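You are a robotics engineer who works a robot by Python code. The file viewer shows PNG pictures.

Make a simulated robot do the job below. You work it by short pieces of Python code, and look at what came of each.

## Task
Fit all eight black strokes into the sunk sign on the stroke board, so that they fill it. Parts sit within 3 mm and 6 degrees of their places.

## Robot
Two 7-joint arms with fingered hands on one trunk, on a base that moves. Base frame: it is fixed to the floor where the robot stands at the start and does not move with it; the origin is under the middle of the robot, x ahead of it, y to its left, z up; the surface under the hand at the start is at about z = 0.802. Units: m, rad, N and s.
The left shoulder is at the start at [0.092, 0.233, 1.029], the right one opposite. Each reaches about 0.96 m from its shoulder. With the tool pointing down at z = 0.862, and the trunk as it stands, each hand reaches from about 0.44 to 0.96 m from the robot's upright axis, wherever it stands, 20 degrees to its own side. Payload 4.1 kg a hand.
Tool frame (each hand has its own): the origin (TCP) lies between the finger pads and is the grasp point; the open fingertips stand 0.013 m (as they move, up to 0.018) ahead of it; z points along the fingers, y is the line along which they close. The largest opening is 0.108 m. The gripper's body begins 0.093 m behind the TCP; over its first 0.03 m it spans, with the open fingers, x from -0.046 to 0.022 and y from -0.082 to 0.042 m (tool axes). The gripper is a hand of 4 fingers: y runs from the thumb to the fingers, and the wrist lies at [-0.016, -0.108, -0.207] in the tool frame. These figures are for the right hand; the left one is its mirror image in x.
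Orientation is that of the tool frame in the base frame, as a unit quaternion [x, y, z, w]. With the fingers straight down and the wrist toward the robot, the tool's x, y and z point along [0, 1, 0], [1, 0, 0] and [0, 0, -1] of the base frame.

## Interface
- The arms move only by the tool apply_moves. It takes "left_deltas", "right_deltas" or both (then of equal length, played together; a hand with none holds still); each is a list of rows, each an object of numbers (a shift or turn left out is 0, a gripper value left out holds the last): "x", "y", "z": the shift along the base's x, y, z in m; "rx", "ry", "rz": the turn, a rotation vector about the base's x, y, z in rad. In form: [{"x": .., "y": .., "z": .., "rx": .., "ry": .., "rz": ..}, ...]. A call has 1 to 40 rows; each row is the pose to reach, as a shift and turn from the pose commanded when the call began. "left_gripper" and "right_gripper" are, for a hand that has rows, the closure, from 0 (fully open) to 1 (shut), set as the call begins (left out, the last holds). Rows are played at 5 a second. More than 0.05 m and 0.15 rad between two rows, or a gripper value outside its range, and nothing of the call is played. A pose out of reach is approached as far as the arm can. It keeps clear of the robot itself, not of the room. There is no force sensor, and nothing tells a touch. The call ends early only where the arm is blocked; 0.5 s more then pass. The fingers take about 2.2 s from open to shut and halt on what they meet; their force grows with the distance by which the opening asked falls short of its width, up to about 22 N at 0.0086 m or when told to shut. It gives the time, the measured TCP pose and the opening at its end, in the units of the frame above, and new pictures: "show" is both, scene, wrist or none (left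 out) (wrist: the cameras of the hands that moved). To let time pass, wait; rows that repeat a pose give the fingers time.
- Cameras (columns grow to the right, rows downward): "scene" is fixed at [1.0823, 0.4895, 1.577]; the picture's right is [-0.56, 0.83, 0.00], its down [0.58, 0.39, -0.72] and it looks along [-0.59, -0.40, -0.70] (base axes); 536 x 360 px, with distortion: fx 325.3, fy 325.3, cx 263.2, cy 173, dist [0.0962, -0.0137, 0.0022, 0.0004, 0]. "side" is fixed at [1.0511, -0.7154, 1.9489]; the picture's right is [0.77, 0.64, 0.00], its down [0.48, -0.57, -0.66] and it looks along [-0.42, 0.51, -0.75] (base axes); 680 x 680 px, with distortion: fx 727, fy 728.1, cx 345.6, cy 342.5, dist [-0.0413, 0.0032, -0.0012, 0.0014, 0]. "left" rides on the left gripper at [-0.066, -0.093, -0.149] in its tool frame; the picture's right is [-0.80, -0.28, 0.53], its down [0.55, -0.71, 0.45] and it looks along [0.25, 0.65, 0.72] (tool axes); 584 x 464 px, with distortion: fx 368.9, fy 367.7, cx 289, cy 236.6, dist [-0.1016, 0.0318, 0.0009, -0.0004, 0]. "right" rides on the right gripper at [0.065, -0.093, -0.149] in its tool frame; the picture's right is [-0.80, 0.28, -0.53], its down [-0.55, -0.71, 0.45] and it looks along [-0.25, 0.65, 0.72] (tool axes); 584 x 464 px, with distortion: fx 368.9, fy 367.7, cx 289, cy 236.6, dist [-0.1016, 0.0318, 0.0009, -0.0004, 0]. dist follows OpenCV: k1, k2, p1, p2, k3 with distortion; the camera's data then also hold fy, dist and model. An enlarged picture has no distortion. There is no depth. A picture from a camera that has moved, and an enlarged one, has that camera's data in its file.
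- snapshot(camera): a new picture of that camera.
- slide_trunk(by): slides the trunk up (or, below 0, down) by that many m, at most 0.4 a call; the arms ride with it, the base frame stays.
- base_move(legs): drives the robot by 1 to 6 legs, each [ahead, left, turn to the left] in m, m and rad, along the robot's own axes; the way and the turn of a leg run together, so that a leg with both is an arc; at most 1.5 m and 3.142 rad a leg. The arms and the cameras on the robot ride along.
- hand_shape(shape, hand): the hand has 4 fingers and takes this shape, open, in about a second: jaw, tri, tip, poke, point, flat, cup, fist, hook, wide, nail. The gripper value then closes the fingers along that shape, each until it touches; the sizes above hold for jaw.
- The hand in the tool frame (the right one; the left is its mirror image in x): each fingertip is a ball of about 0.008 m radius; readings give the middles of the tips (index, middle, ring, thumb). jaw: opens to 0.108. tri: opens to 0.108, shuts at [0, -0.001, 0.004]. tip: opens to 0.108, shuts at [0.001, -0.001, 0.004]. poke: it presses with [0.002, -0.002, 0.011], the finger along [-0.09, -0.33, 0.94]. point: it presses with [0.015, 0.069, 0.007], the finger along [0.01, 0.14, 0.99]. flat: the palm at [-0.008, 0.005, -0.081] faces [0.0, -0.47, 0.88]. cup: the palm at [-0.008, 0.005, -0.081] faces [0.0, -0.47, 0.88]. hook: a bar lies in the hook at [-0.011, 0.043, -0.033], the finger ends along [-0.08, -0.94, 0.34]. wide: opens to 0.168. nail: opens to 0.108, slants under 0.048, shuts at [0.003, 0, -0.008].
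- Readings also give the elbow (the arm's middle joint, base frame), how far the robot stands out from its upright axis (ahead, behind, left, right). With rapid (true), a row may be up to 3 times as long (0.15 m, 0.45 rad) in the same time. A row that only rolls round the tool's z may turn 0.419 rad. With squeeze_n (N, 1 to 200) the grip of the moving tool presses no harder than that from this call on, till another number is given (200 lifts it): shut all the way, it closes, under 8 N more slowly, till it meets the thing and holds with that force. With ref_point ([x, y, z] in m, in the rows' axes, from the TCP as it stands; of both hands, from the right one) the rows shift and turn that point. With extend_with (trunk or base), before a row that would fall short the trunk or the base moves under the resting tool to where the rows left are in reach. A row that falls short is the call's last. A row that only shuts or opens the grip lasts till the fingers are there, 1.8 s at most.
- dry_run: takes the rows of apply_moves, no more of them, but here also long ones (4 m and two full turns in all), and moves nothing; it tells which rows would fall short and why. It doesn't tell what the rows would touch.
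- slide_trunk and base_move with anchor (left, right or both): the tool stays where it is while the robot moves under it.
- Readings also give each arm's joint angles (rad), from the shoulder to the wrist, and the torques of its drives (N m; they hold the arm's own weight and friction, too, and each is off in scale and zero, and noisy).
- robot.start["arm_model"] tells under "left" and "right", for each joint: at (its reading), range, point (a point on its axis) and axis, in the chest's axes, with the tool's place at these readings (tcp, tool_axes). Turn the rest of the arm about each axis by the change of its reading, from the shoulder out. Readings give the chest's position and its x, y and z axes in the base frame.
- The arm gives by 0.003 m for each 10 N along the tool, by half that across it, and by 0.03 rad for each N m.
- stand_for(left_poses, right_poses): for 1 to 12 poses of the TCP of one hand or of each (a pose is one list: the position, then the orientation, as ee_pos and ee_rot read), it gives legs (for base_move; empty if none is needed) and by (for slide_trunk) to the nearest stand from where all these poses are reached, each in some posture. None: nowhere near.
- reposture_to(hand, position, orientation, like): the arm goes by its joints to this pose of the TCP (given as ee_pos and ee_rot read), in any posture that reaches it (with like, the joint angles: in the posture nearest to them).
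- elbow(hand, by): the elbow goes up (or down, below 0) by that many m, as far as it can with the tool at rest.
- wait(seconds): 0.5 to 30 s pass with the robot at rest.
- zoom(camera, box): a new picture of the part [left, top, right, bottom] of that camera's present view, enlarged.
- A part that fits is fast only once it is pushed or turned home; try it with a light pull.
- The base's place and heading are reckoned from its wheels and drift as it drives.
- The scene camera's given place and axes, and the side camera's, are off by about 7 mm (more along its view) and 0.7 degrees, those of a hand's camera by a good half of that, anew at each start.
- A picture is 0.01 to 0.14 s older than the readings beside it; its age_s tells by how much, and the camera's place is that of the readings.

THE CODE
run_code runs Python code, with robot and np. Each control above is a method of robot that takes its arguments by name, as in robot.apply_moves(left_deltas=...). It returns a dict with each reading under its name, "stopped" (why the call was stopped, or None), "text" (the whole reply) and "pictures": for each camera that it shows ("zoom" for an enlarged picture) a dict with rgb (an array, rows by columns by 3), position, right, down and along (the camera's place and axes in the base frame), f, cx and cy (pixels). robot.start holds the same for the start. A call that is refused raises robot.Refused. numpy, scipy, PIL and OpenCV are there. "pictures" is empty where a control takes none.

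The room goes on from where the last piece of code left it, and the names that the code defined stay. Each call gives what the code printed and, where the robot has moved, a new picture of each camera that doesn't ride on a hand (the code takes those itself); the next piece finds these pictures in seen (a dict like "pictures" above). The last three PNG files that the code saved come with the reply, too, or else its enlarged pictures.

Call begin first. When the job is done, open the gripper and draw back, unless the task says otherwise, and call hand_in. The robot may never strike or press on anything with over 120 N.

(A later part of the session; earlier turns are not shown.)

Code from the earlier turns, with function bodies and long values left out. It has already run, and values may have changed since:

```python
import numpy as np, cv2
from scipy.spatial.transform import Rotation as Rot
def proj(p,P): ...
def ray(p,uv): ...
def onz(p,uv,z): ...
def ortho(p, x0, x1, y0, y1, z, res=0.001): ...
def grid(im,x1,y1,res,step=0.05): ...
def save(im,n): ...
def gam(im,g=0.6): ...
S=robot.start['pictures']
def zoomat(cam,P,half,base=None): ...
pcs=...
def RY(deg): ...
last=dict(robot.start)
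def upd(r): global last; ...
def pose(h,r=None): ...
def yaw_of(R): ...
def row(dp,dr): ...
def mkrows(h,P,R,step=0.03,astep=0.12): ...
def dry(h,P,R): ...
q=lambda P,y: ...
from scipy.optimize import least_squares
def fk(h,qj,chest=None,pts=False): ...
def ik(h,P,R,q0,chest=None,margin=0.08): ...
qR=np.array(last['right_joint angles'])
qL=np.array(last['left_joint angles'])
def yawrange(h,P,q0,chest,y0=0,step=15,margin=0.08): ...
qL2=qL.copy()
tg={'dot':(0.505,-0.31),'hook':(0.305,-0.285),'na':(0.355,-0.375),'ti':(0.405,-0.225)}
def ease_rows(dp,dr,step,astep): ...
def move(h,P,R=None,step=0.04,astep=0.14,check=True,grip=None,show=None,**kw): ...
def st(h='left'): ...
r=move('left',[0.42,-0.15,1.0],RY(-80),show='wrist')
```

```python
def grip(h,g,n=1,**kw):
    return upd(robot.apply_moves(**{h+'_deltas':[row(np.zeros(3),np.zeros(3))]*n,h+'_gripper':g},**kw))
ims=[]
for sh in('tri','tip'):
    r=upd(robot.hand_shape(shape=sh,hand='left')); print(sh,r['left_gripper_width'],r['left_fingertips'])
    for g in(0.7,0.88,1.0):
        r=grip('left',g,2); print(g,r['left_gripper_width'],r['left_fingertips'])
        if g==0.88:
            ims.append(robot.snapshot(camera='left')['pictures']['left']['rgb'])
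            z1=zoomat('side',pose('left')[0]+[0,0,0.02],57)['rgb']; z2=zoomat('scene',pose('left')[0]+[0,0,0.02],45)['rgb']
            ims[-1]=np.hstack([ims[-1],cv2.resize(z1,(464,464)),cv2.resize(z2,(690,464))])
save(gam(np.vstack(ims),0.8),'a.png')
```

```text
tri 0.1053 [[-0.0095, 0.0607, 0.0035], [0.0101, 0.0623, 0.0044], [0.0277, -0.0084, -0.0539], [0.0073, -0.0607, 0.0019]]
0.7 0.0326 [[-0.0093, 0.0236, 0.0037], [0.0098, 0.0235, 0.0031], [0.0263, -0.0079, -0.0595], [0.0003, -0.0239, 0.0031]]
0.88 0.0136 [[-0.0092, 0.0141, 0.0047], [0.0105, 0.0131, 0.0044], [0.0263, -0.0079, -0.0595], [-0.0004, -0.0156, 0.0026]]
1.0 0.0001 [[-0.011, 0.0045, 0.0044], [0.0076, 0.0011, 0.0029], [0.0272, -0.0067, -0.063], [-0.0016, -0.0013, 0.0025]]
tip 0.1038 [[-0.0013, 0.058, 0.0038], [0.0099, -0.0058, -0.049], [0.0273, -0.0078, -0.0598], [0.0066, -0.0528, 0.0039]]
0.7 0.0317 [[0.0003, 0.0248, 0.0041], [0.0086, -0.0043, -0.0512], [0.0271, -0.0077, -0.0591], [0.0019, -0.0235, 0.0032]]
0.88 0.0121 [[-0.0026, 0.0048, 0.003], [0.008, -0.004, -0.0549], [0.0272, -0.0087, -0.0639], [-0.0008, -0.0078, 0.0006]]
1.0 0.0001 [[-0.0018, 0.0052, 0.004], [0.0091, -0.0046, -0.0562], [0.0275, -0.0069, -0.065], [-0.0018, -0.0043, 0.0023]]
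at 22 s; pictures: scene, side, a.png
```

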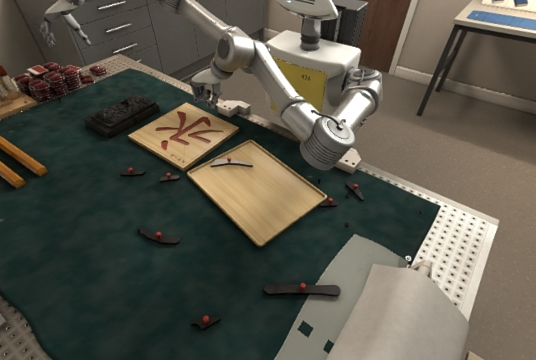

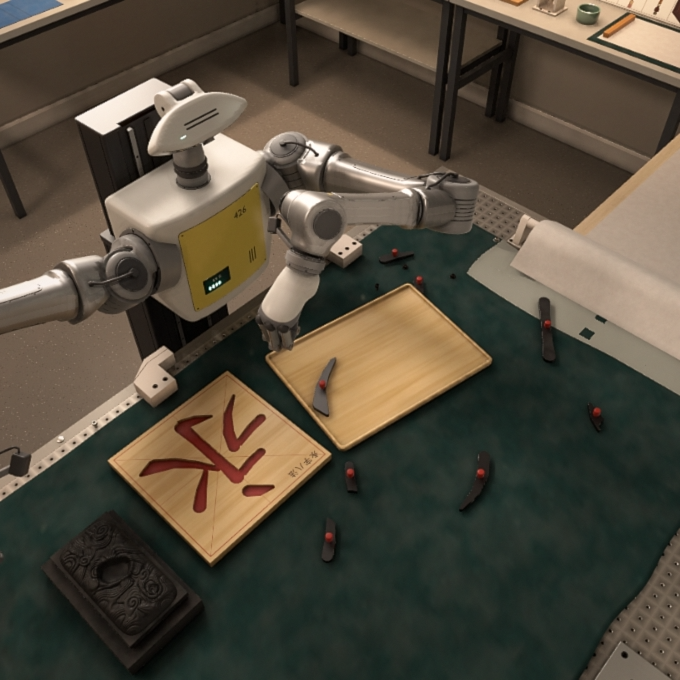

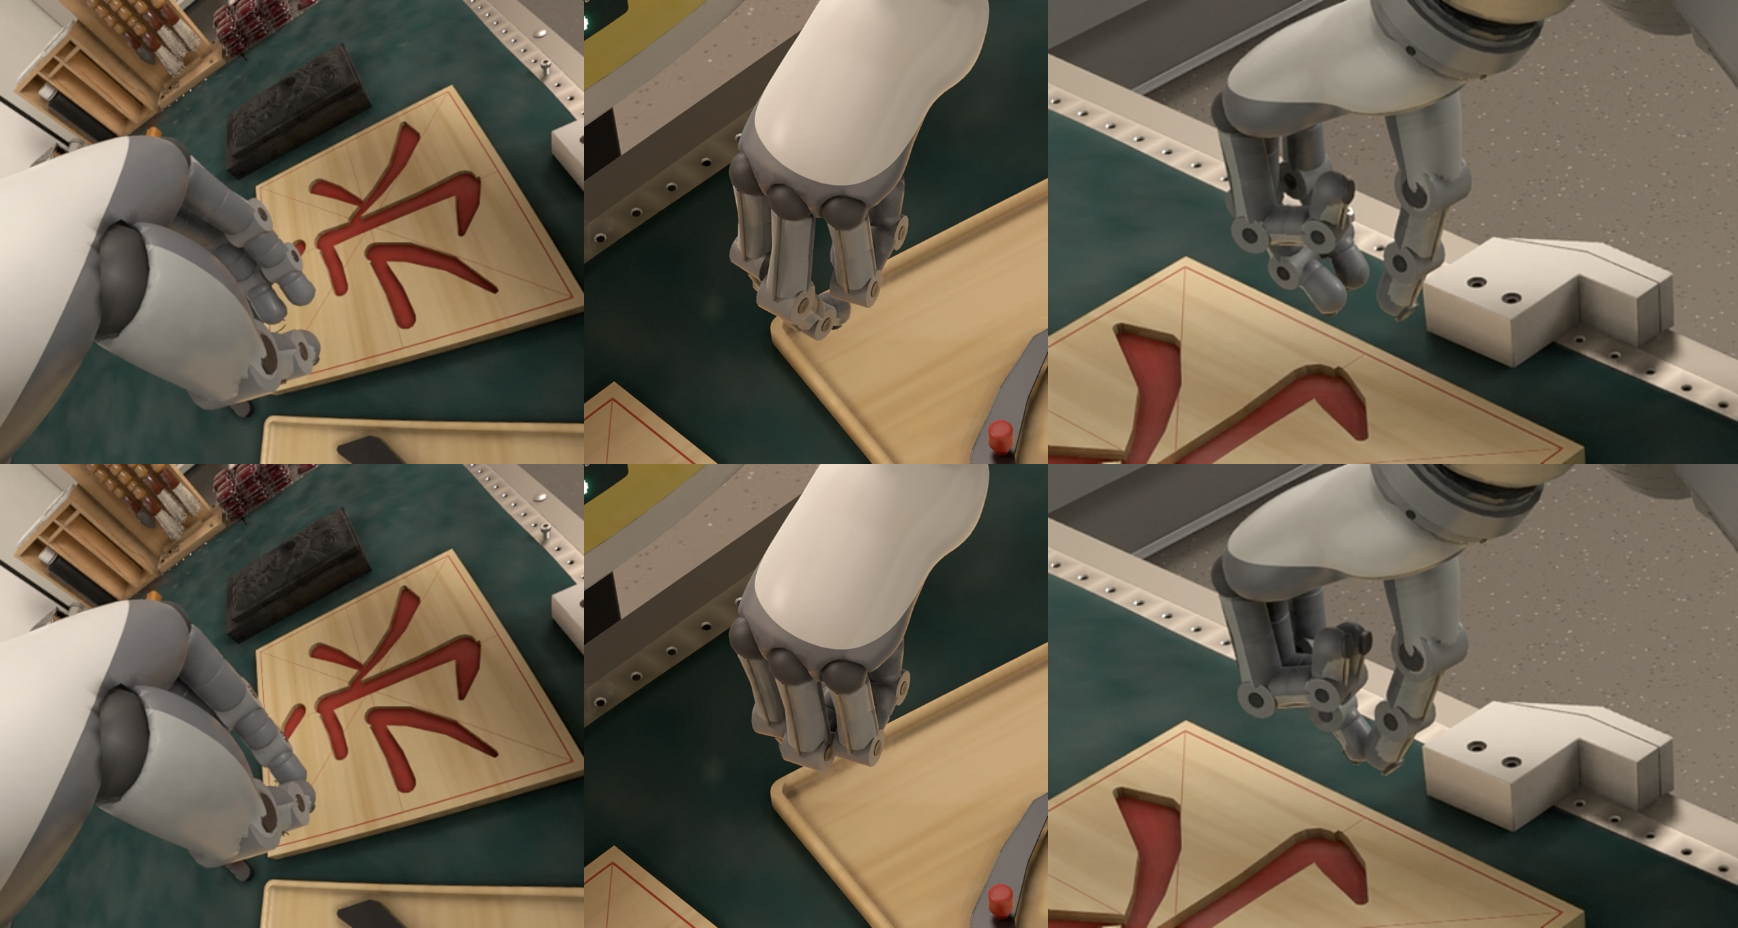

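```python
upd(robot.hand_shape(shape='tri',hand='left')); grip('left',0.65,2)
def cam_nominal(h):
    return None
def snap(cam):
    r=robot.snapshot(camera=cam); return r['pictures'][cam]
def zoompts(cam,base,Pts,pad=10,maxz=6):
    uv=proj(base,np.array(Pts)); H,W=base['rgb'].shape[:2]
    lo=uv.min(0)-pad; hi=uv.max(0)+pad
    lo=np.clip(lo,0,[W,H]); hi=np.clip(hi,0,[W,H])
    c=(lo+hi)/2; s=max((hi-lo)[0]/W,(hi-lo)[1]/H,1/maxz); s=min(s,1)
    hw,hh=s*W/2,s*H/2
    c=np.clip(c,[hw,hh],[W-hw,H-hh])
    return robot.zoom(camera=cam,box=[float(c[0]-hw),float(c[1]-hh),float(c[0]+hw),float(c[1]+hh)])['pictures']['zoom']
def tilt(yaw,tx=0,ty=0): return RY(yaw)*Rot.from_euler('xy',[tx,ty],degrees=True)
CAL=[]
views=[([0.42,-0.15,1.0],-80,0,0),([0.44,-0.22,0.93],-80,0,0),([0.48,-0.24,0.90],-110,0,0),([0.50,-0.25,0.97],-130,0,0),([0.48,-0.30,0.93],-150,0,0),
       ([0.42,-0.27,0.89],-70,0,0),([0.38,-0.22,0.95],-45,0,0),([0.36,-0.24,0.92],-15,0,0),([0.38,-0.26,0.98],-30,15,0),([0.45,-0.25,0.98],-80,25,0),([0.47,-0.24,0.95],-90,15,15),([0.42,-0.2,0.95],-90,10,-15)]
for P,y,tx,ty in views:
    try:
        move('left',P,tilt(y,tx,ty))
    except RuntimeError as e:
        print('skip',P,y,str(e)[:200]); continue
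    upd(robot.wait(seconds=0.5))
    p=snap('left'); CAL.append(dict(pic=p,pose=pose('left'),rd=last)); st('left')
ims=[c['pic']['rgb'] for c in CAL]
while len(ims)%4: ims.append(ims[0]*0)
save(cv2.resize(np.vstack([np.hstack(ims[i:i+4]) for i in range(0,len(ims),4)]),None,fx=0.75,fy=0.75,interpolation=cv2.INTER_AREA),'a.png')
```

```text
left [ 0.4185 -0.1481  0.9991] yaw -80.02 tilt(0.00,0.00) w 0.0366 q [ 1.61  0.52 -0.86  2.16  1.52 -1.33  0.63] elb [0.4704, 0.2776, 1.0836] chest [0.0027, -0.0035, 1.0076] t 25.7
left [ 0.4401 -0.2211  0.9314] yaw -80.02 tilt(0.00,0.00) w 0.0366 q [ 1.57  0.34 -1.02  2.    1.33 -1.25  0.6 ] elb [0.4767, 0.2159, 1.0401] chest [0.0028, -0.0038, 1.0076] t 27.4
left [ 0.48   -0.2403  0.9002] yaw -110.04 tilt(-0.13,-0.09) w 0.0366 q [ 1.53  0.24 -0.96  1.66  1.68 -1.25 -0.23] elb [0.4738, 0.1858, 1.0171] chest [0.0025, -0.0032, 1.0063] t 29.5
left [ 0.5007 -0.2511  0.969 ] yaw -129.99 tilt(0.08,0.22) w 0.0366 q [ 1.69  0.12 -0.81  1.28  1.93 -1.52 -0.7 ] elb [0.458, 0.1265, 1.0662] chest [0.0034, -0.0046, 1.0082] t 31.2
left [ 0.479  -0.2994  0.9313] yaw -150.26 tilt(-0.17,-0.30) w 0.0366 q [ 1.8  -0.07 -0.9   0.93  2.08 -1.63 -1.16] elb [0.4263, 0.0467, 1.0801] chest [0.0026, -0.0041, 1.0075] t 32.9
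left [ 0.4201 -0.27    0.8893] yaw -69.96 tilt(-0.29,0.30) w 0.0366 q [ 1.86  0.32 -1.41  1.98  1.22 -0.92  1.04] elb [0.456, 0.1735, 1.1364] chest [0.0032, -0.0033, 1.0081] t 36.9
left [ 0.3809 -0.2193  0.9496] yaw -44.82 tilt(0.36,0.03) w 0.0366 q [ 2.    0.4  -1.32  2.21  1.23 -1.25  1.61] elb [0.4346, 0.1904, 1.1989] chest [0.003, -0.0032, 1.0081] t 39.0
left [ 0.3581 -0.242   0.9196] yaw -14.95 tilt(0.02,0.16) w 0.0366 q [ 2.12  0.2  -1.36  2.13  1.35 -1.51  2.17] elb [0.407, 0.1057, 1.2128] chest [0.0028, -0.0035, 1.0077] t 41.3
left [ 0.3806 -0.257   0.9812] yaw -30.19 tilt(-13.25,7.32) w 0.0366 q [ 2.08  0.24 -1.19  1.84  1.64 -1.45  1.56] elb [0.4143, 0.1214, 1.2054] chest [0.0029, -0.0036, 1.0077] t 43.0
left [ 0.4504 -0.2512  0.9796] yaw -79.90 tilt(-4.12,23.78) w 0.0366 q [ 1.95  0.15 -1.09  1.47  1.79 -1.51  0.37] elb [0.4344, 0.1037, 1.1547] chest [0.0036, -0.0039, 1.0068] t 45.9
left [ 0.4712 -0.2389  0.9499] yaw -87.90 tilt(14.27,14.69) w 0.0366 q [ 1.87  0.27 -1.18  1.79  1.48 -1.3   0.35] elb [0.4504, 0.1557, 1.1413] chest [0.0036, -0.0036, 1.0068] t 47.5
left [ 0.4199 -0.2013  0.95  ] yaw -91.39 tilt(-14.48,9.91) w 0.0366 q [ 1.68  0.35 -0.99  1.78  1.86 -1.3   0.3 ] elb [0.472, 0.2074, 1.0859] chest [0.0027, -0.0025, 1.0071] t 49.5
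at 50 s; pictures: scene, side, a.png
```

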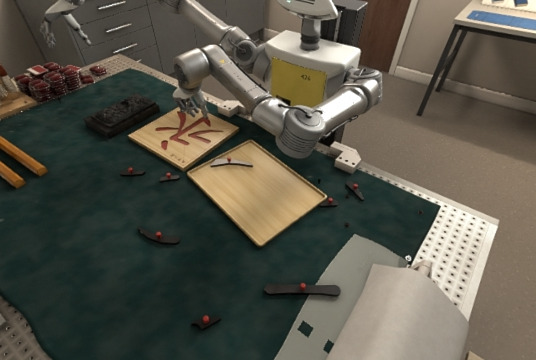

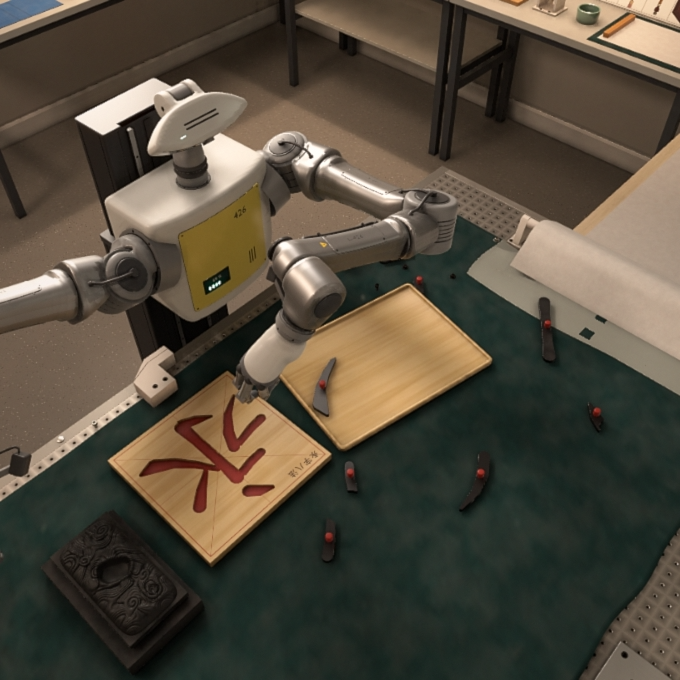

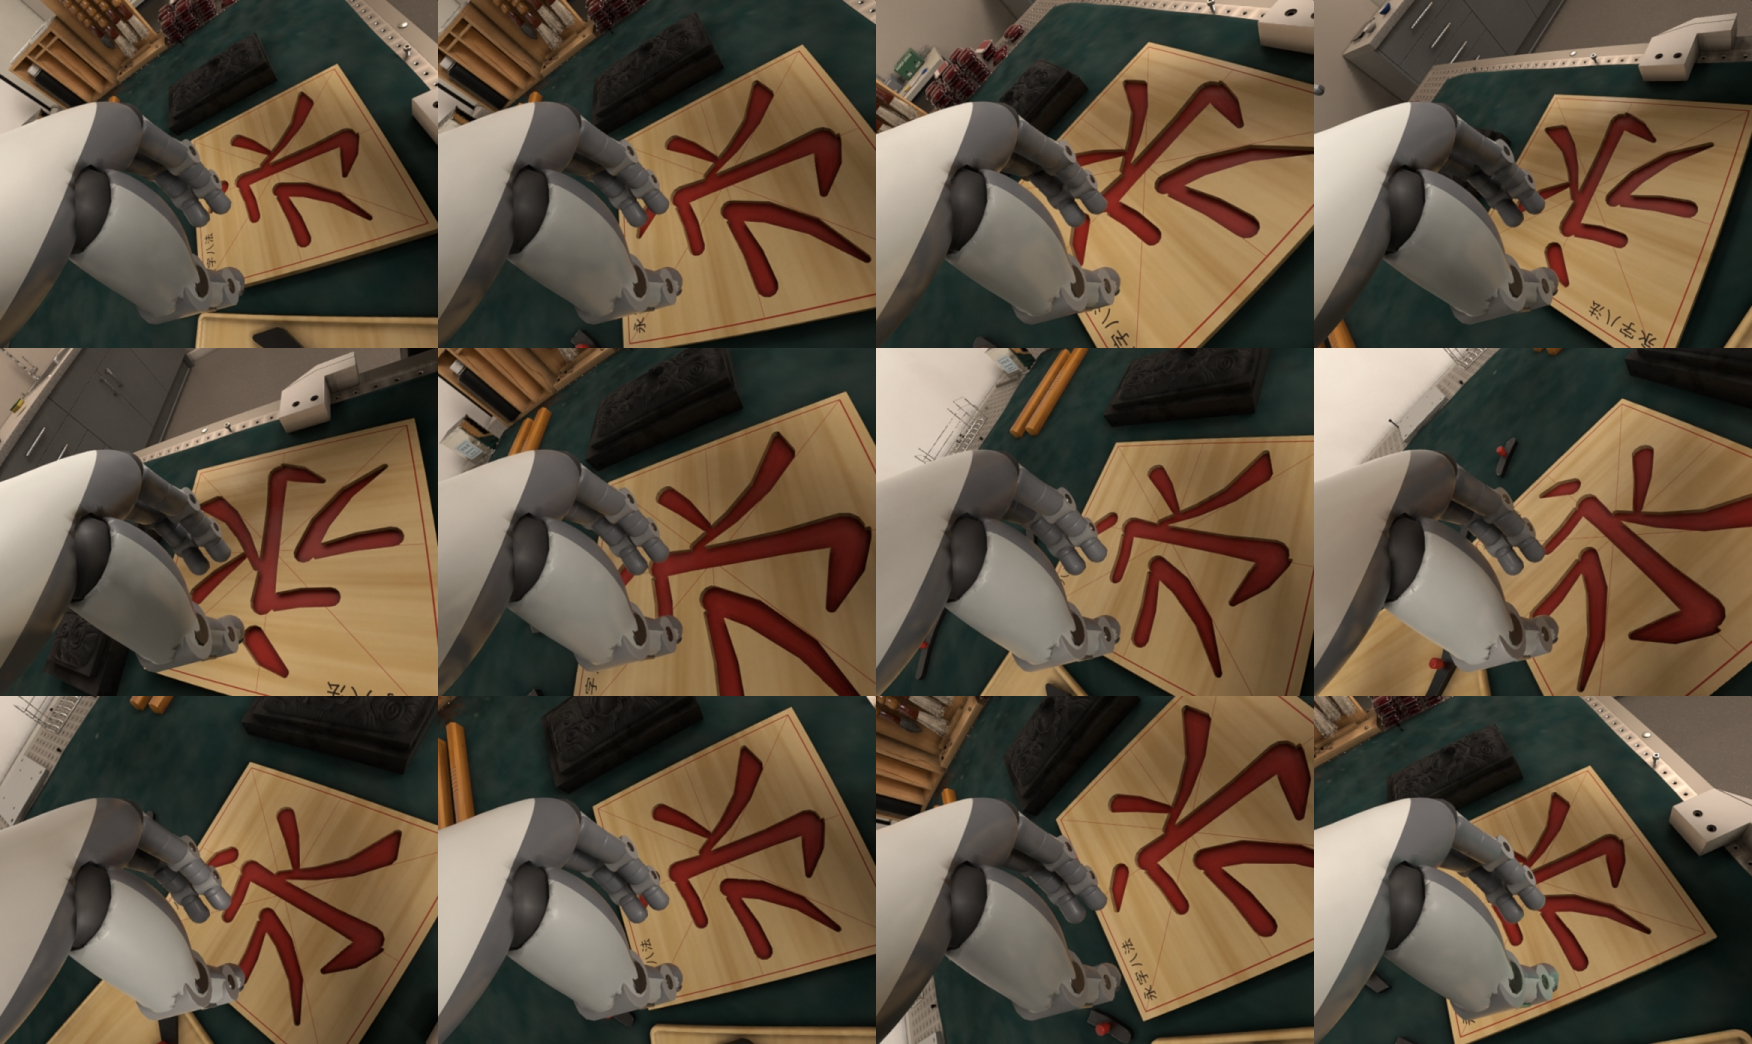

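```python
move('left',[0.52,0.05,0.98],RY(-60)); st()
bc=np.array([[0.57,-0.16,0.82],[0.57,-0.48,0.82],[0.25,-0.48,0.82],[0.25,-0.16,0.82]])
BS=zoompts('side',S['side'],bc,pad=0); BC=zoompts('scene',S['scene'],bc,pad=0)
BSt=[zoomat('side',(x,y,0.82),62) for x in(0.345,0.475) for y in(-0.25,-0.38)]
BCt=[zoomat('scene',(x,y,0.82),45) for x in(0.345,0.475) for y in(-0.25,-0.38)]
o1=ortho(BS,0.24,0.58,-0.49,-0.15,0.82,0.0004); o2=ortho(BC,0.24,0.58,-0.49,-0.15,0.82,0.0004); 
save(np.hstack([grid(o1,0.58,-0.15,0.0004),grid(o2,0.58,-0.15,0.0004)]),'a.png')
save(np.hstack([grid(ortho(CAL[i]['pic'],0.24,0.58,-0.49,-0.15,0.82,0.0004),0.58,-0.15,0.0004) for i in (0,4)]),'b.png')
save(np.vstack([np.hstack([BSt[0]['rgb'],BSt[1]['rgb']]),np.hstack([BSt[2]['rgb'],BSt[3]['rgb']])]),'c.png')
```

```text
left [0.5191 0.0508 0.9793] yaw -60.09 tilt(0.00,0.00) w 0.0366 q [ 1.48  1.06 -0.91  2.27  1.6  -1.2   0.55] elb [0.3868, 0.4729, 1.0947] chest [0.0026, -0.0011, 1.0079] t 52.2
at 52 s; pictures: scene, side, a.png, b.png, c.png
```

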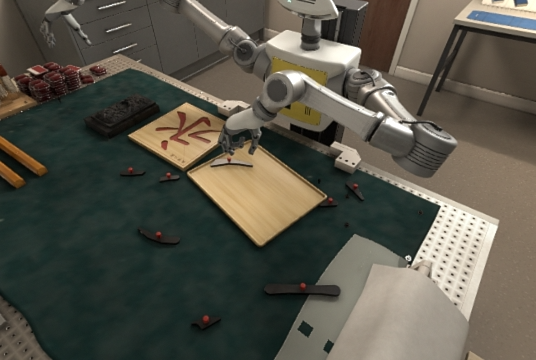

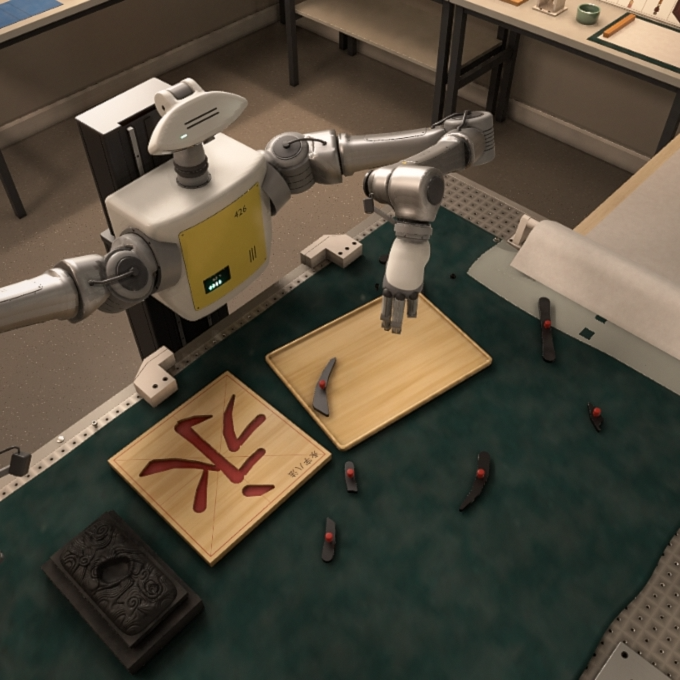

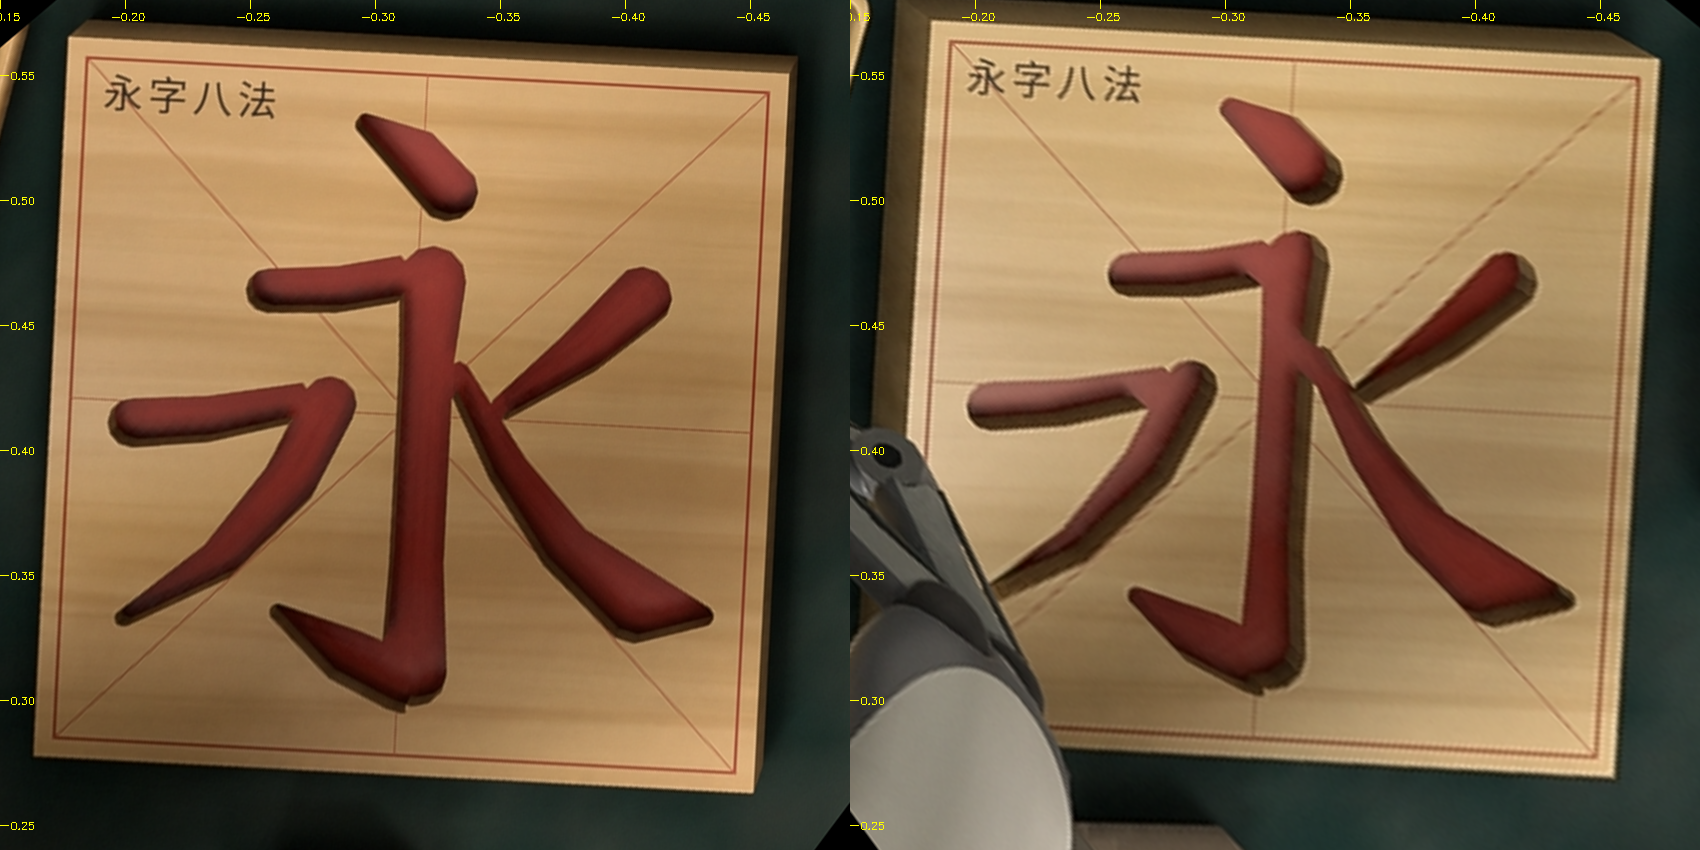

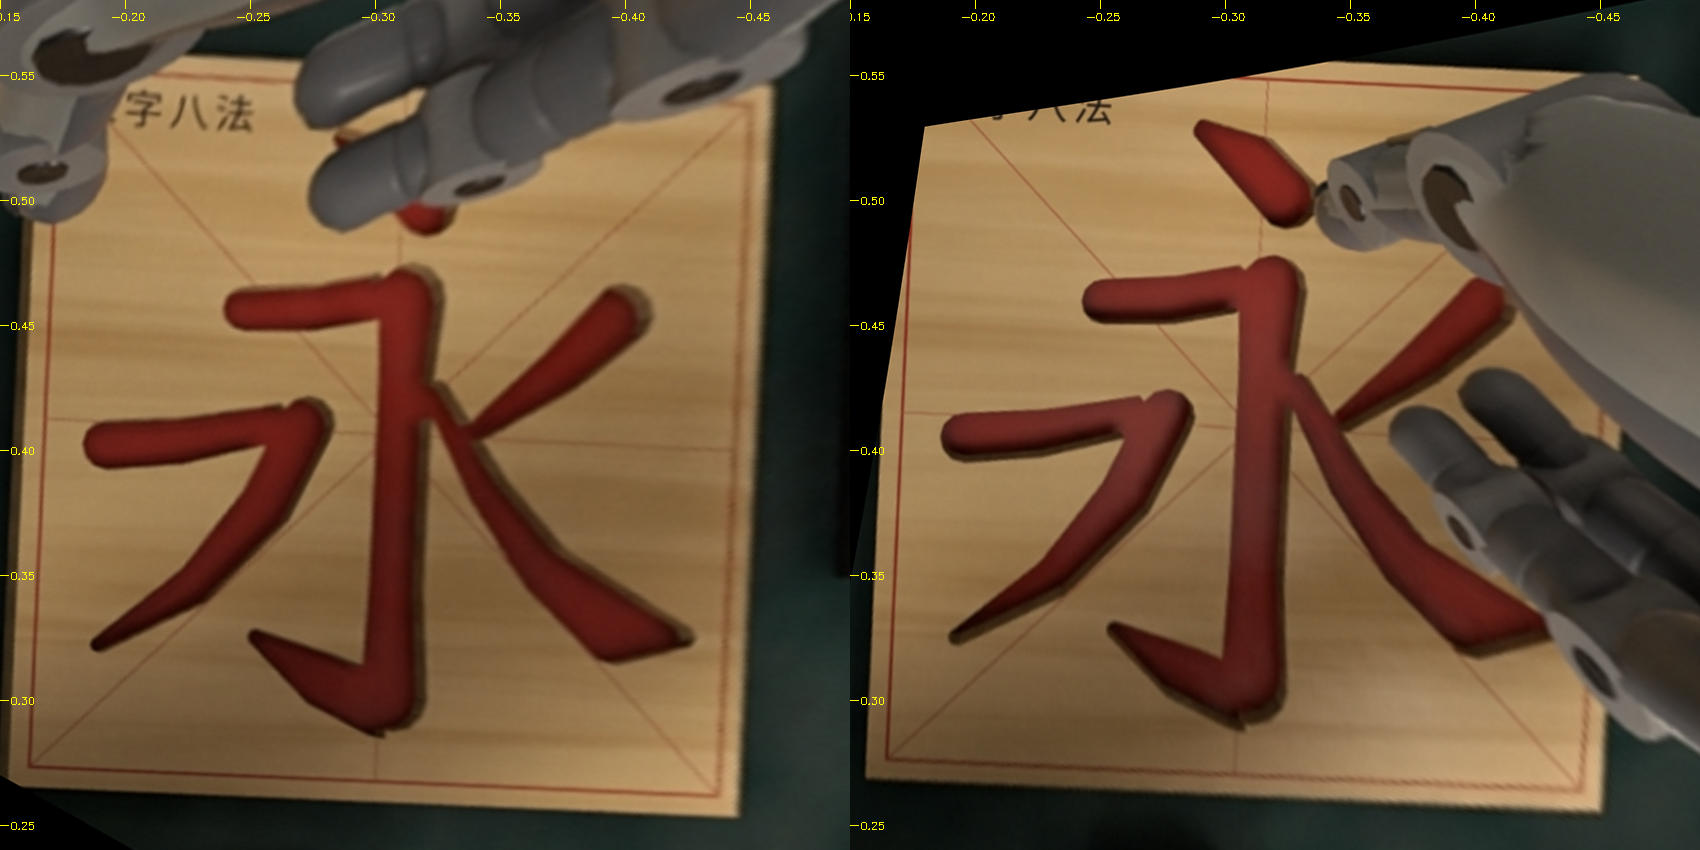

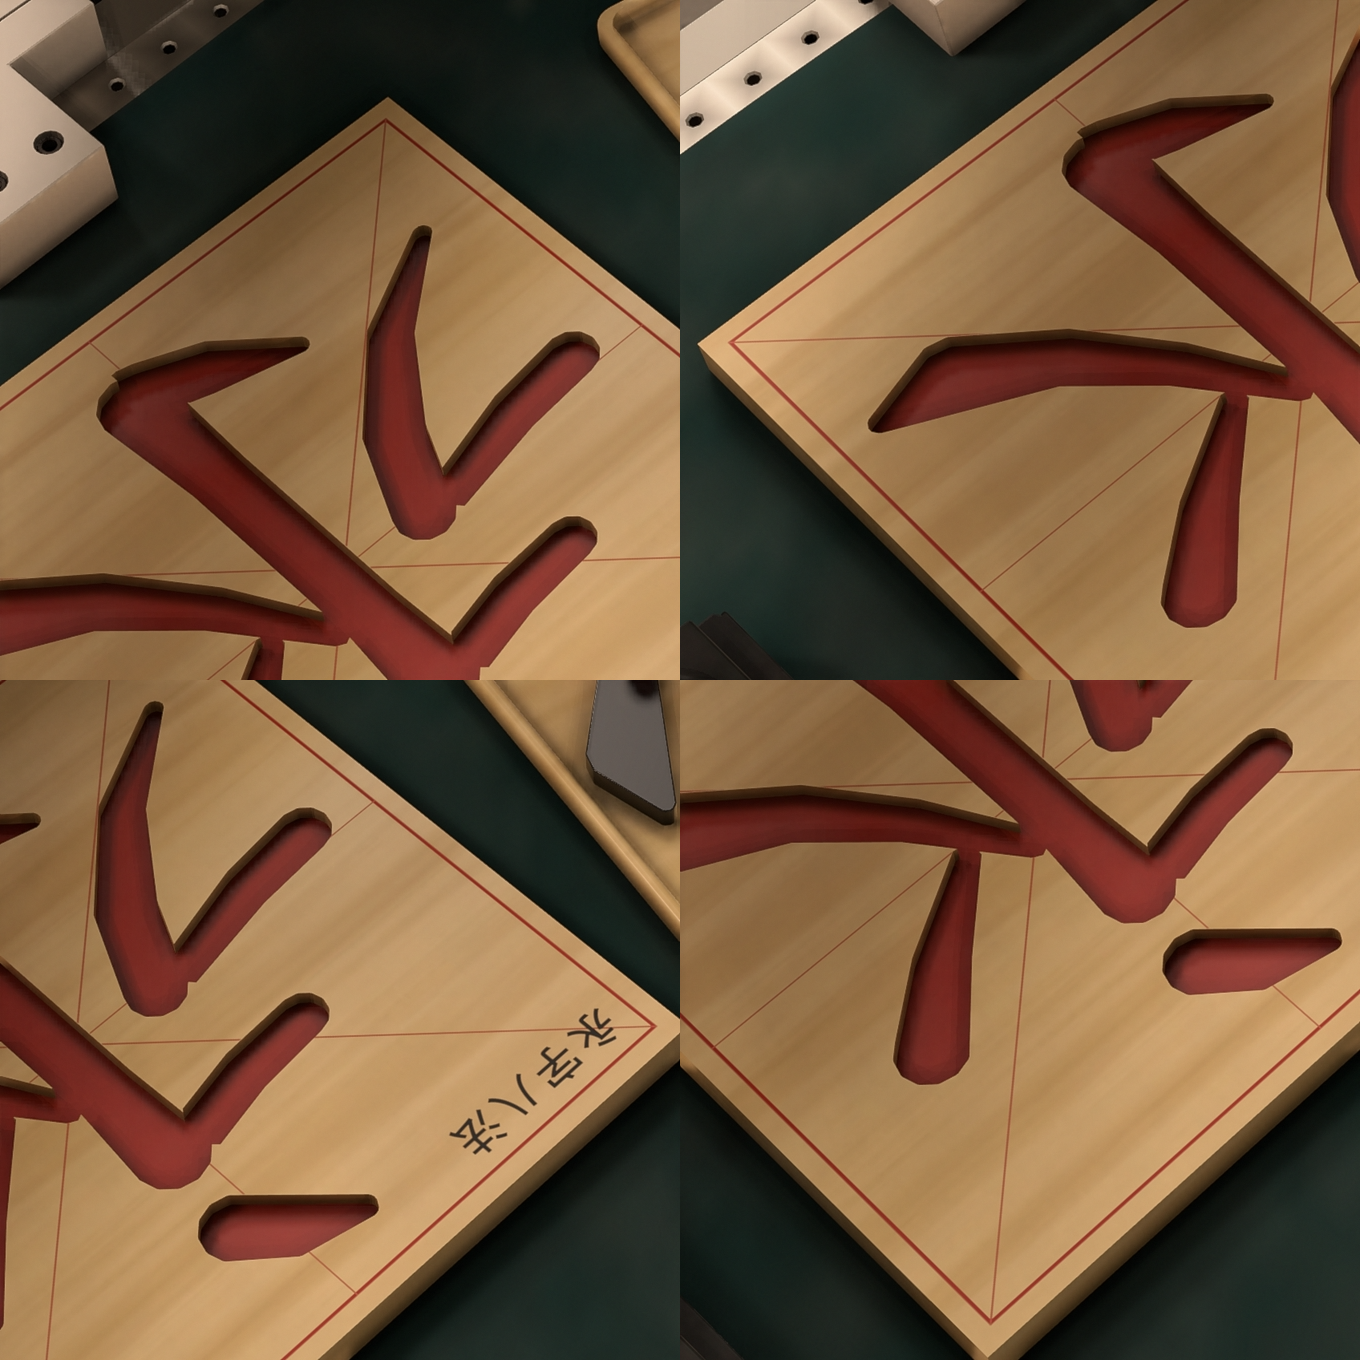

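```python
from scipy import ndimage as ndi
def corr(p,d):
    M=np.stack([p['right'],p['down'],p['along']],1); U,_,Vt=np.linalg.svd(M); M=U@Vt
    M2=M@Rot.from_rotvec(d[3:6]).as_matrix()
    q=dict(p); q['position']=p['position']+M@d[:3]; q['right'],q['down'],q['along']=M2.T
    return q
def R2(a): return np.array([[np.cos(a),-np.sin(a)],[np.sin(a),np.cos(a)]])
# board: cx,cy,z,theta,L
BRD=np.array([0.414,-0.3144,0.82,np.radians(-2.9),0.1362])
def b2w(xy,B=None,dz=0):
    B=BRD if B is None else B; xy=np.asarray(xy,float)
    w=xy@R2(B[3]).T+B[:2]; return np.concatenate([w,np.full(w.shape[:-1]+(1,),B[2]+dz)],-1)
def w2b(P,B=None):
    B=BRD if B is None else B
    return (np.asarray(P)[...,:2]-B[:2])@R2(B[3])
s2=np.sqrt(.5)
LINES=[((1,0),1),((-1,0),1),((0,1),1),((0,-1),1),((1,0),0),((0,1),0),((s2,s2),0),((s2,-s2),0)]
def sample(img,uv):
    uv=uv.astype(np.float32); sh=uv.shape[:-1]
    u=uv.reshape(-1,sh[-1],2)
    return cv2.remap(img,u[...,0],u[...,1],cv2.INTER_CUBIC,borderMode=cv2.BORDER_CONSTANT,borderValue=0).reshape(sh+img.shape[2:])
def meas_lines(p,w=0.002,B=None,frame_only=False):
    B=BRD if B is None else B
    img=p['rgb'].astype(np.float32); out=[]
    ds=np.arange(-w-0.002,w+0.00201,0.0001)
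    for li,(n,k) in enumerate(LINES):
        if frame_only and not k: continue
        n=np.array(n); t=np.array([-n[1],n[0]]); ext=B[4]*(1.414 if li>=6 else 1)-0.008
        ss=np.arange(-ext,ext,0.004)
        if not k: ss=ss[np.abs(ss)>0.015]
        c=n*k*B[4]+ss[:,None]*t
        al=np.linspace(-0.002,0.002,7)
        XY=c[:,None,None,:]+al[None,:,None,None]*t+ds[None,None,:,None]*n
        v=sample(img,proj(p,b2w(XY,B)))
        mn=v[...,0].min((1,2)); v=v.mean(1)
        f=np.log((v[...,0].clip(1))/(v[...,1].clip(1))); br=np.log(v[...,1].clip(1))
        for i in range(len(ss)):
            if mn[i]<60: continue
            g=ndi.gaussian_filter1d(-br[i]+f[i],2.5,mode='nearest')
            j=20+np.argmax(g[20:-20])
            if j<=20 or j>=len(ds)-21: continue
            a,b=g[j-19],g[j+19]; h=g[j]-max(a,b)
            wood=lambda c:(0.1<np.log(c[0]/c[1])<0.42) and (0.25<np.log(c[1]/max(c[2],1))<0.9)
            if h<(0.1 if k else 0.035) or abs(a-b)>0.6*h or not(wood(v[i,j-19]) and wood(v[i,j+19])): continue
            if f[i,j]-max(f[i,j-19],f[i,j+19])<0.15*h: continue
            seg=(g[j-19:j+20]-np.linspace(a,b,39)-0.4*h).clip(0); off=(seg*ds[j-19:j+20]).sum()/seg.sum()
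            P=b2w(c[i]+off*n,B); uv=proj(p,P); sc=np.linalg.norm(proj(p,b2w(c[i]+(off+0.001)*n,B))-uv)
            out.append((li,uv[0],uv[1],sc))
    return np.array(out).reshape(-1,4)
LN=np.array([l[0] for l in LINES],float); LK=np.array([l[1] for l in LINES],float)
def res_lines(p,m,B=None):
    B=BRD if B is None else B
    xy=w2b(onz(p,m[:,1:3],B[2]),B); li=m[:,0].astype(int)
    return ((xy*LN[li]).sum(1)-LK[li]*B[4])*1000   # mm
def reg_lines(p,ws=(0.003,0.0015,0.001),prior=(0.005,0.012),verbose=False):
    d=np.zeros(6)
    for w in ws:
        m=meas_lines(corr(p,d),w)
        if len(m)<15: return None,m
        s=least_squares(lambda d:np.r_[res_lines(corr(p,d),m)/0.1,d[:3]/prior[0],d[3:]/prior[1]],d,loss='cauchy',f_scale=2.0,x_scale=1e-3); d=s.x
    r=res_lines(corr(p,d),m); m=m[np.abs(r)<0.4]
    if verbose: print(len(m),'rms %.3f'%np.std(r[np.abs(r)<0.4]),np.round(d[:3]*1000,2),np.round(np.degrees(d[3:]),3))
    return d,m
def redmap(o):
    o=o.astype(np.float32); return ((o[...,0]/(o[...,1]+1))>1.7).astype(np.float32)
ref=redmap(ortho(BS,0.24,0.58,-0.49,-0.15,0.82,0.0005))
def coarse(p):
    o=redmap(ortho(p,0.22,0.60,-0.51,-0.13,0.82,0.0005))
    c=cv2.matchTemplate(o,ref,cv2.TM_CCORR); j=np.unravel_index(np.argmax(c),c.shape)
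    sh=np.array([-(j[0]-40)*0.0005,-(j[1]-40)*0.0005,0])
    q=dict(p); q['position']=p['position']-sh; return q,sh
MEAS=[]
for nm,p in [('left',c['pic']) for c in CAL]+[('side',p) for p in BSt]+[('scene',p) for p in BCt]:
    q,sh=coarse(p); print(nm,np.round(sh*1000,1),end=' ')
    d,m=reg_lines(q,(0.004,0.003,0.0015,0.001),verbose=True); MEAS.append((nm,p,m))
```

```text
left [-9.5 10.   0. ] 347 rms 0.085 [2.49 4.64 6.41] [ 0.591  0.132 -0.025]
left [-12.5  10.    0. ] 278 rms 0.058 [3.11 4.1  3.85] [ 0.572  0.081 -0.092]
left [-8.   9.5  0. ] 247 rms 0.072 [2.54 3.27 5.22] [0.58  0.112 0.015]
left [-7.  6.  0.] 301 rms 0.079 [1.79 2.99 7.37] [0.486 0.094 0.039]
left [-5.   4.5  0. ] 259 rms 0.066 [1.68 3.08 7.09] [0.461 0.04  0.009]
left [-13.5   9.    0. ] 191 rms 0.055 [3.57 4.28 5.27] [ 0.572  0.01  -0.046]
left [-16.   7.   0.] 272 rms 0.087 [2.58 4.9  5.03] [ 0.585  0.158 -0.004]
left [-18.    3.5   0. ] 218 rms 0.068 [2.87 5.05 5.17] [0.572 0.114 0.   ]
left [-14.5   4.5   0. ] 274 rms 0.057 [2.5  4.3  8.46] [0.584 0.119 0.032]
left [-10.   6.   0.] 325 rms 0.047 [2.7  2.52 8.05] [ 0.533 -0.045  0.037]
left [-11.5   6.5   0. ] 260 rms 0.062 [4.39 2.07 5.88] [ 0.612 -0.1   -0.016]
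left [-9.5  9.   0. ] 259 rms 0.063 [1.76 4.42 6.02] [ 0.559  0.131 -0.045]
side [0.5 0.  0. ] 145 rms 0.005 [1.18 6.42 1.88] [ 0.24  -0.059  0.061]
side [0. 0. 0.] 180 rms 0.004 [0.82 6.13 2.08] [ 0.239 -0.059  0.06 ]
side [0.5 0.  0. ] 175 rms 0.004 [1.13 6.49 1.9 ] [ 0.244 -0.058  0.06 ]
side [0.5 0.  0. ] 172 rms 0.004 [1.2  6.32 1.9 ] [ 0.237 -0.059  0.06 ]
scene [ 7. -3.  0.] 184 rms 0.043 [-6.97  4.83  5.18] [ 0.306  0.334 -0.361]
scene [ 7. -3.  0.] 234 rms 0.049 [-7.04  5.71  5.85] [ 0.343  0.33  -0.353]
scene [ 6.5 -3.   0. ] 234 rms 0.051 [-6.83  4.33  6.22] [ 0.307  0.334 -0.363]
scene [ 6.5 -3.5  0. ] 303 rms 0.042 [-7.4   5.39  6.5 ] [ 0.358  0.338 -0.36 ]
at 52 s; pictures: none, as the robot has not moved
```

```python
nL=len(CAL)
def unpack(x): return x[:5],{'left':x[5:11],'side':x[11:17],'scene':x[17:23]},x[23:].reshape(-1,6)
def tool_pert(p,Ptcp,e):
    Rm=Rot.from_rotvec(e[3:]).as_matrix(); q=dict(p)
    q['position']=Ptcp+Rm@(p['position']-Ptcp)+e[:3]
    for k in('right','down','along'): q[k]=Rm@p[k]
    return q
def fun(x,sp=0.0003,sr=0.001):
    B,D,E=unpack(x); out=[]
    for i,(nm,p,m) in enumerate(MEAS):
        q=corr(p,D[nm])
        if nm=='left': q=tool_pert(q,CAL[i]['pose'][0],E[i])
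        out.append(res_lines(q,m,B)/0.2)
    out+= [D['left'][:3]/0.004,D['left'][3:]/0.007,D['side'][:3]/0.008,D['side'][3:]/0.012,D['scene'][:3]/0.008,D['scene'][3:]/0.012,(E[:,:3]/sp).ravel(),(E[:,3:]/sr).ravel()]
    return np.concatenate(out)
x0=np.r_[BRD+[-0.01,0.008,0,0,0],np.zeros(18+6*nL)]
s=least_squares(fun,x0,x_scale=1e-3); B,D,E=unpack(s.x)
cov=np.linalg.inv(s.jac.T@s.jac); sd=np.sqrt(np.diag(cov))
np.set_printoptions(suppress=True,linewidth=170,precision=4)
print('B',B,np.degrees(B[3]),sd[:5])
for k in D: print(k,D[k][:3]*1000,np.degrees(D[k][3:]))
print(sd[5:11]*1000)
print(np.c_[E[:,:3]*1000,np.degrees(E[:,3:])].round(2))
print(np.std(s.fun[:-6*nL-18])*0.2)
```

```text
B [ 0.4044 -0.3125  0.8184 -0.0494  0.1373] -2.828516435907666 [0.0002 0.0002 0.0006 0.0014 0.0003]
left [ 0.5739 -0.324   9.0204] [ 0.5206  0.0426 -0.0607]
side [-2.5295 -0.0598 -1.6039] [ 0.2504 -0.1112  0.009 ]
scene [ 9.8948 -0.5036  5.4287] [ 0.3203  0.2788 -0.4131]
[0.346  0.2804 0.5467 0.7529 0.6094 1.0943]
[[-1.48 -0.61 -0.47 -0.    0.07 -0.04]
 [ 0.15  0.09  0.73 -0.04  0.05  0.05]
 [-0.2  -0.71  0.17  0.01  0.01 -0.05]
 [ 0.87  0.08 -0.3   0.04 -0.09 -0.  ]
 [ 0.18 -0.14 -0.39 -0.02 -0.08  0.05]
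 [ 0.29 -0.53 -0.67 -0.03 -0.03  0.05]
 [ 0.35  0.43 -0.13 -0.01  0.05 -0.05]
 [ 0.48  0.31 -0.52 -0.    0.02 -0.02]
 [ 0.33  0.33 -0.57 -0.    0.02 -0.05]
 [-0.5  -0.07  0.82 -0.02 -0.07 -0.02]
 [-0.79  0.84  0.55 -0.11 -0.07 -0.01]
 [ 0.32 -0.03  0.77 -0.01  0.05  0.01]]
0.07421802229695877
at 52 s; pictures: none, as the robot has not moved
```

```python
BRD=B.copy(); DC={k:v.copy() for k,v in D.items()}
def cp(cam,p): return corr(p,DC[cam])
def bortho(p,res=0.0001,ext=(-0.13,0.13,-0.13,0.13),dz=0,img=None):
    xs=np.arange(ext[1],ext[0],-res); ys=np.arange(ext[3],ext[2],-res)
    X,Y=np.meshgrid(xs,ys,indexing='ij'); uv=proj(p,b2w(np.stack([X,Y],-1),dz=dz)).astype(np.float32)
    H,W=p['rgb'].shape[:2]
    wt=np.minimum(np.minimum(uv[...,0],W-1-uv[...,0]),np.minimum(uv[...,1],H-1-uv[...,1])).clip(0)
    return cv2.remap((p['rgb'] if img is None else img).astype(np.float32),uv[...,0],uv[...,1],cv2.INTER_CUBIC),wt
acc=0;ws=0
for p in BSt:
    o,w=bortho(cp('side',p)); w=(w.astype(np.float64)**3); acc=acc+o*w[...,None]; ws=ws+w
MOS=(acc/(ws[...,None]+1e-9)).astype(np.float32)
G=MOS[...,1]
m0=(G<80).astype(np.uint8); m0=cv2.morphologyEx(m0,cv2.MORPH_OPEN,cv2.getStructuringElement(cv2.MORPH_ELLIPSE,(13,13)))
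woodm=1-cv2.dilate(m0,np.ones((21,21),np.uint8)); inner=cv2.erode(m0,np.ones((9,9),np.uint8))
nb=lambda v,m,s: cv2.GaussianBlur(v*m,(0,0),s)/(cv2.GaussianBlur(m.astype(np.float32),(0,0),s)+1e-6)
Gw=nb(G,woodm.astype(np.float32),15); Gi=nb(G,(inner&(1-cv2.erode(m0,np.ones((19,19),np.uint8)))).astype(np.float32),8)
near=cv2.dilate(m0,np.ones((11,11),np.uint8))>0
m1=((G<(Gw+Gi)/2)&near|(inner>0)).astype(np.uint8)
m1=cv2.morphologyEx(m1,cv2.MORPH_OPEN,cv2.getStructuringElement(cv2.MORPH_ELLIPSE,(9,9)))
n,lab,stt,_=cv2.connectedComponentsWithStats(m1); REC=np.isin(lab,[i for i in range(1,n) if stt[i,4]>20000]).astype(np.uint8)
print(stt[stt[:,4]>5000])
cs,_=cv2.findContours(REC,cv2.RETR_LIST,cv2.CHAIN_APPROX_NONE)
RECC=[np.c_[0.13-c[:,0,1]*1e-4,0.13-c[:,0,0]*1e-4] for c in cs]
SDF=(ndi.distance_transform_edt(REC)-ndi.distance_transform_edt(1-REC))*0.1   # mm, + inside
SDF=np.where(REC>0,SDF-0.05,SDF+0.05)
def sdf(xy): return ndi.map_coordinates(SDF,[(0.13-xy[...,0])/1e-4,(0.13-xy[...,1])/1e-4],order=1,mode='nearest')
v=MOS.clip(0,255).astype(np.uint8).copy(); cv2.drawContours(v,cs,-1,(0,255,255),2)
save(cv2.resize(v,(1300,1300),interpolation=cv2.INTER_AREA),'a.png')
```

```text
[[      0       0    2600    2600 5187240]
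 [   1018      94     508     419  109016]
 [    612     614    1946    1890 1082869]
 [     82    1159     998    1052  371386]]
at 52 s; pictures: a.png
```

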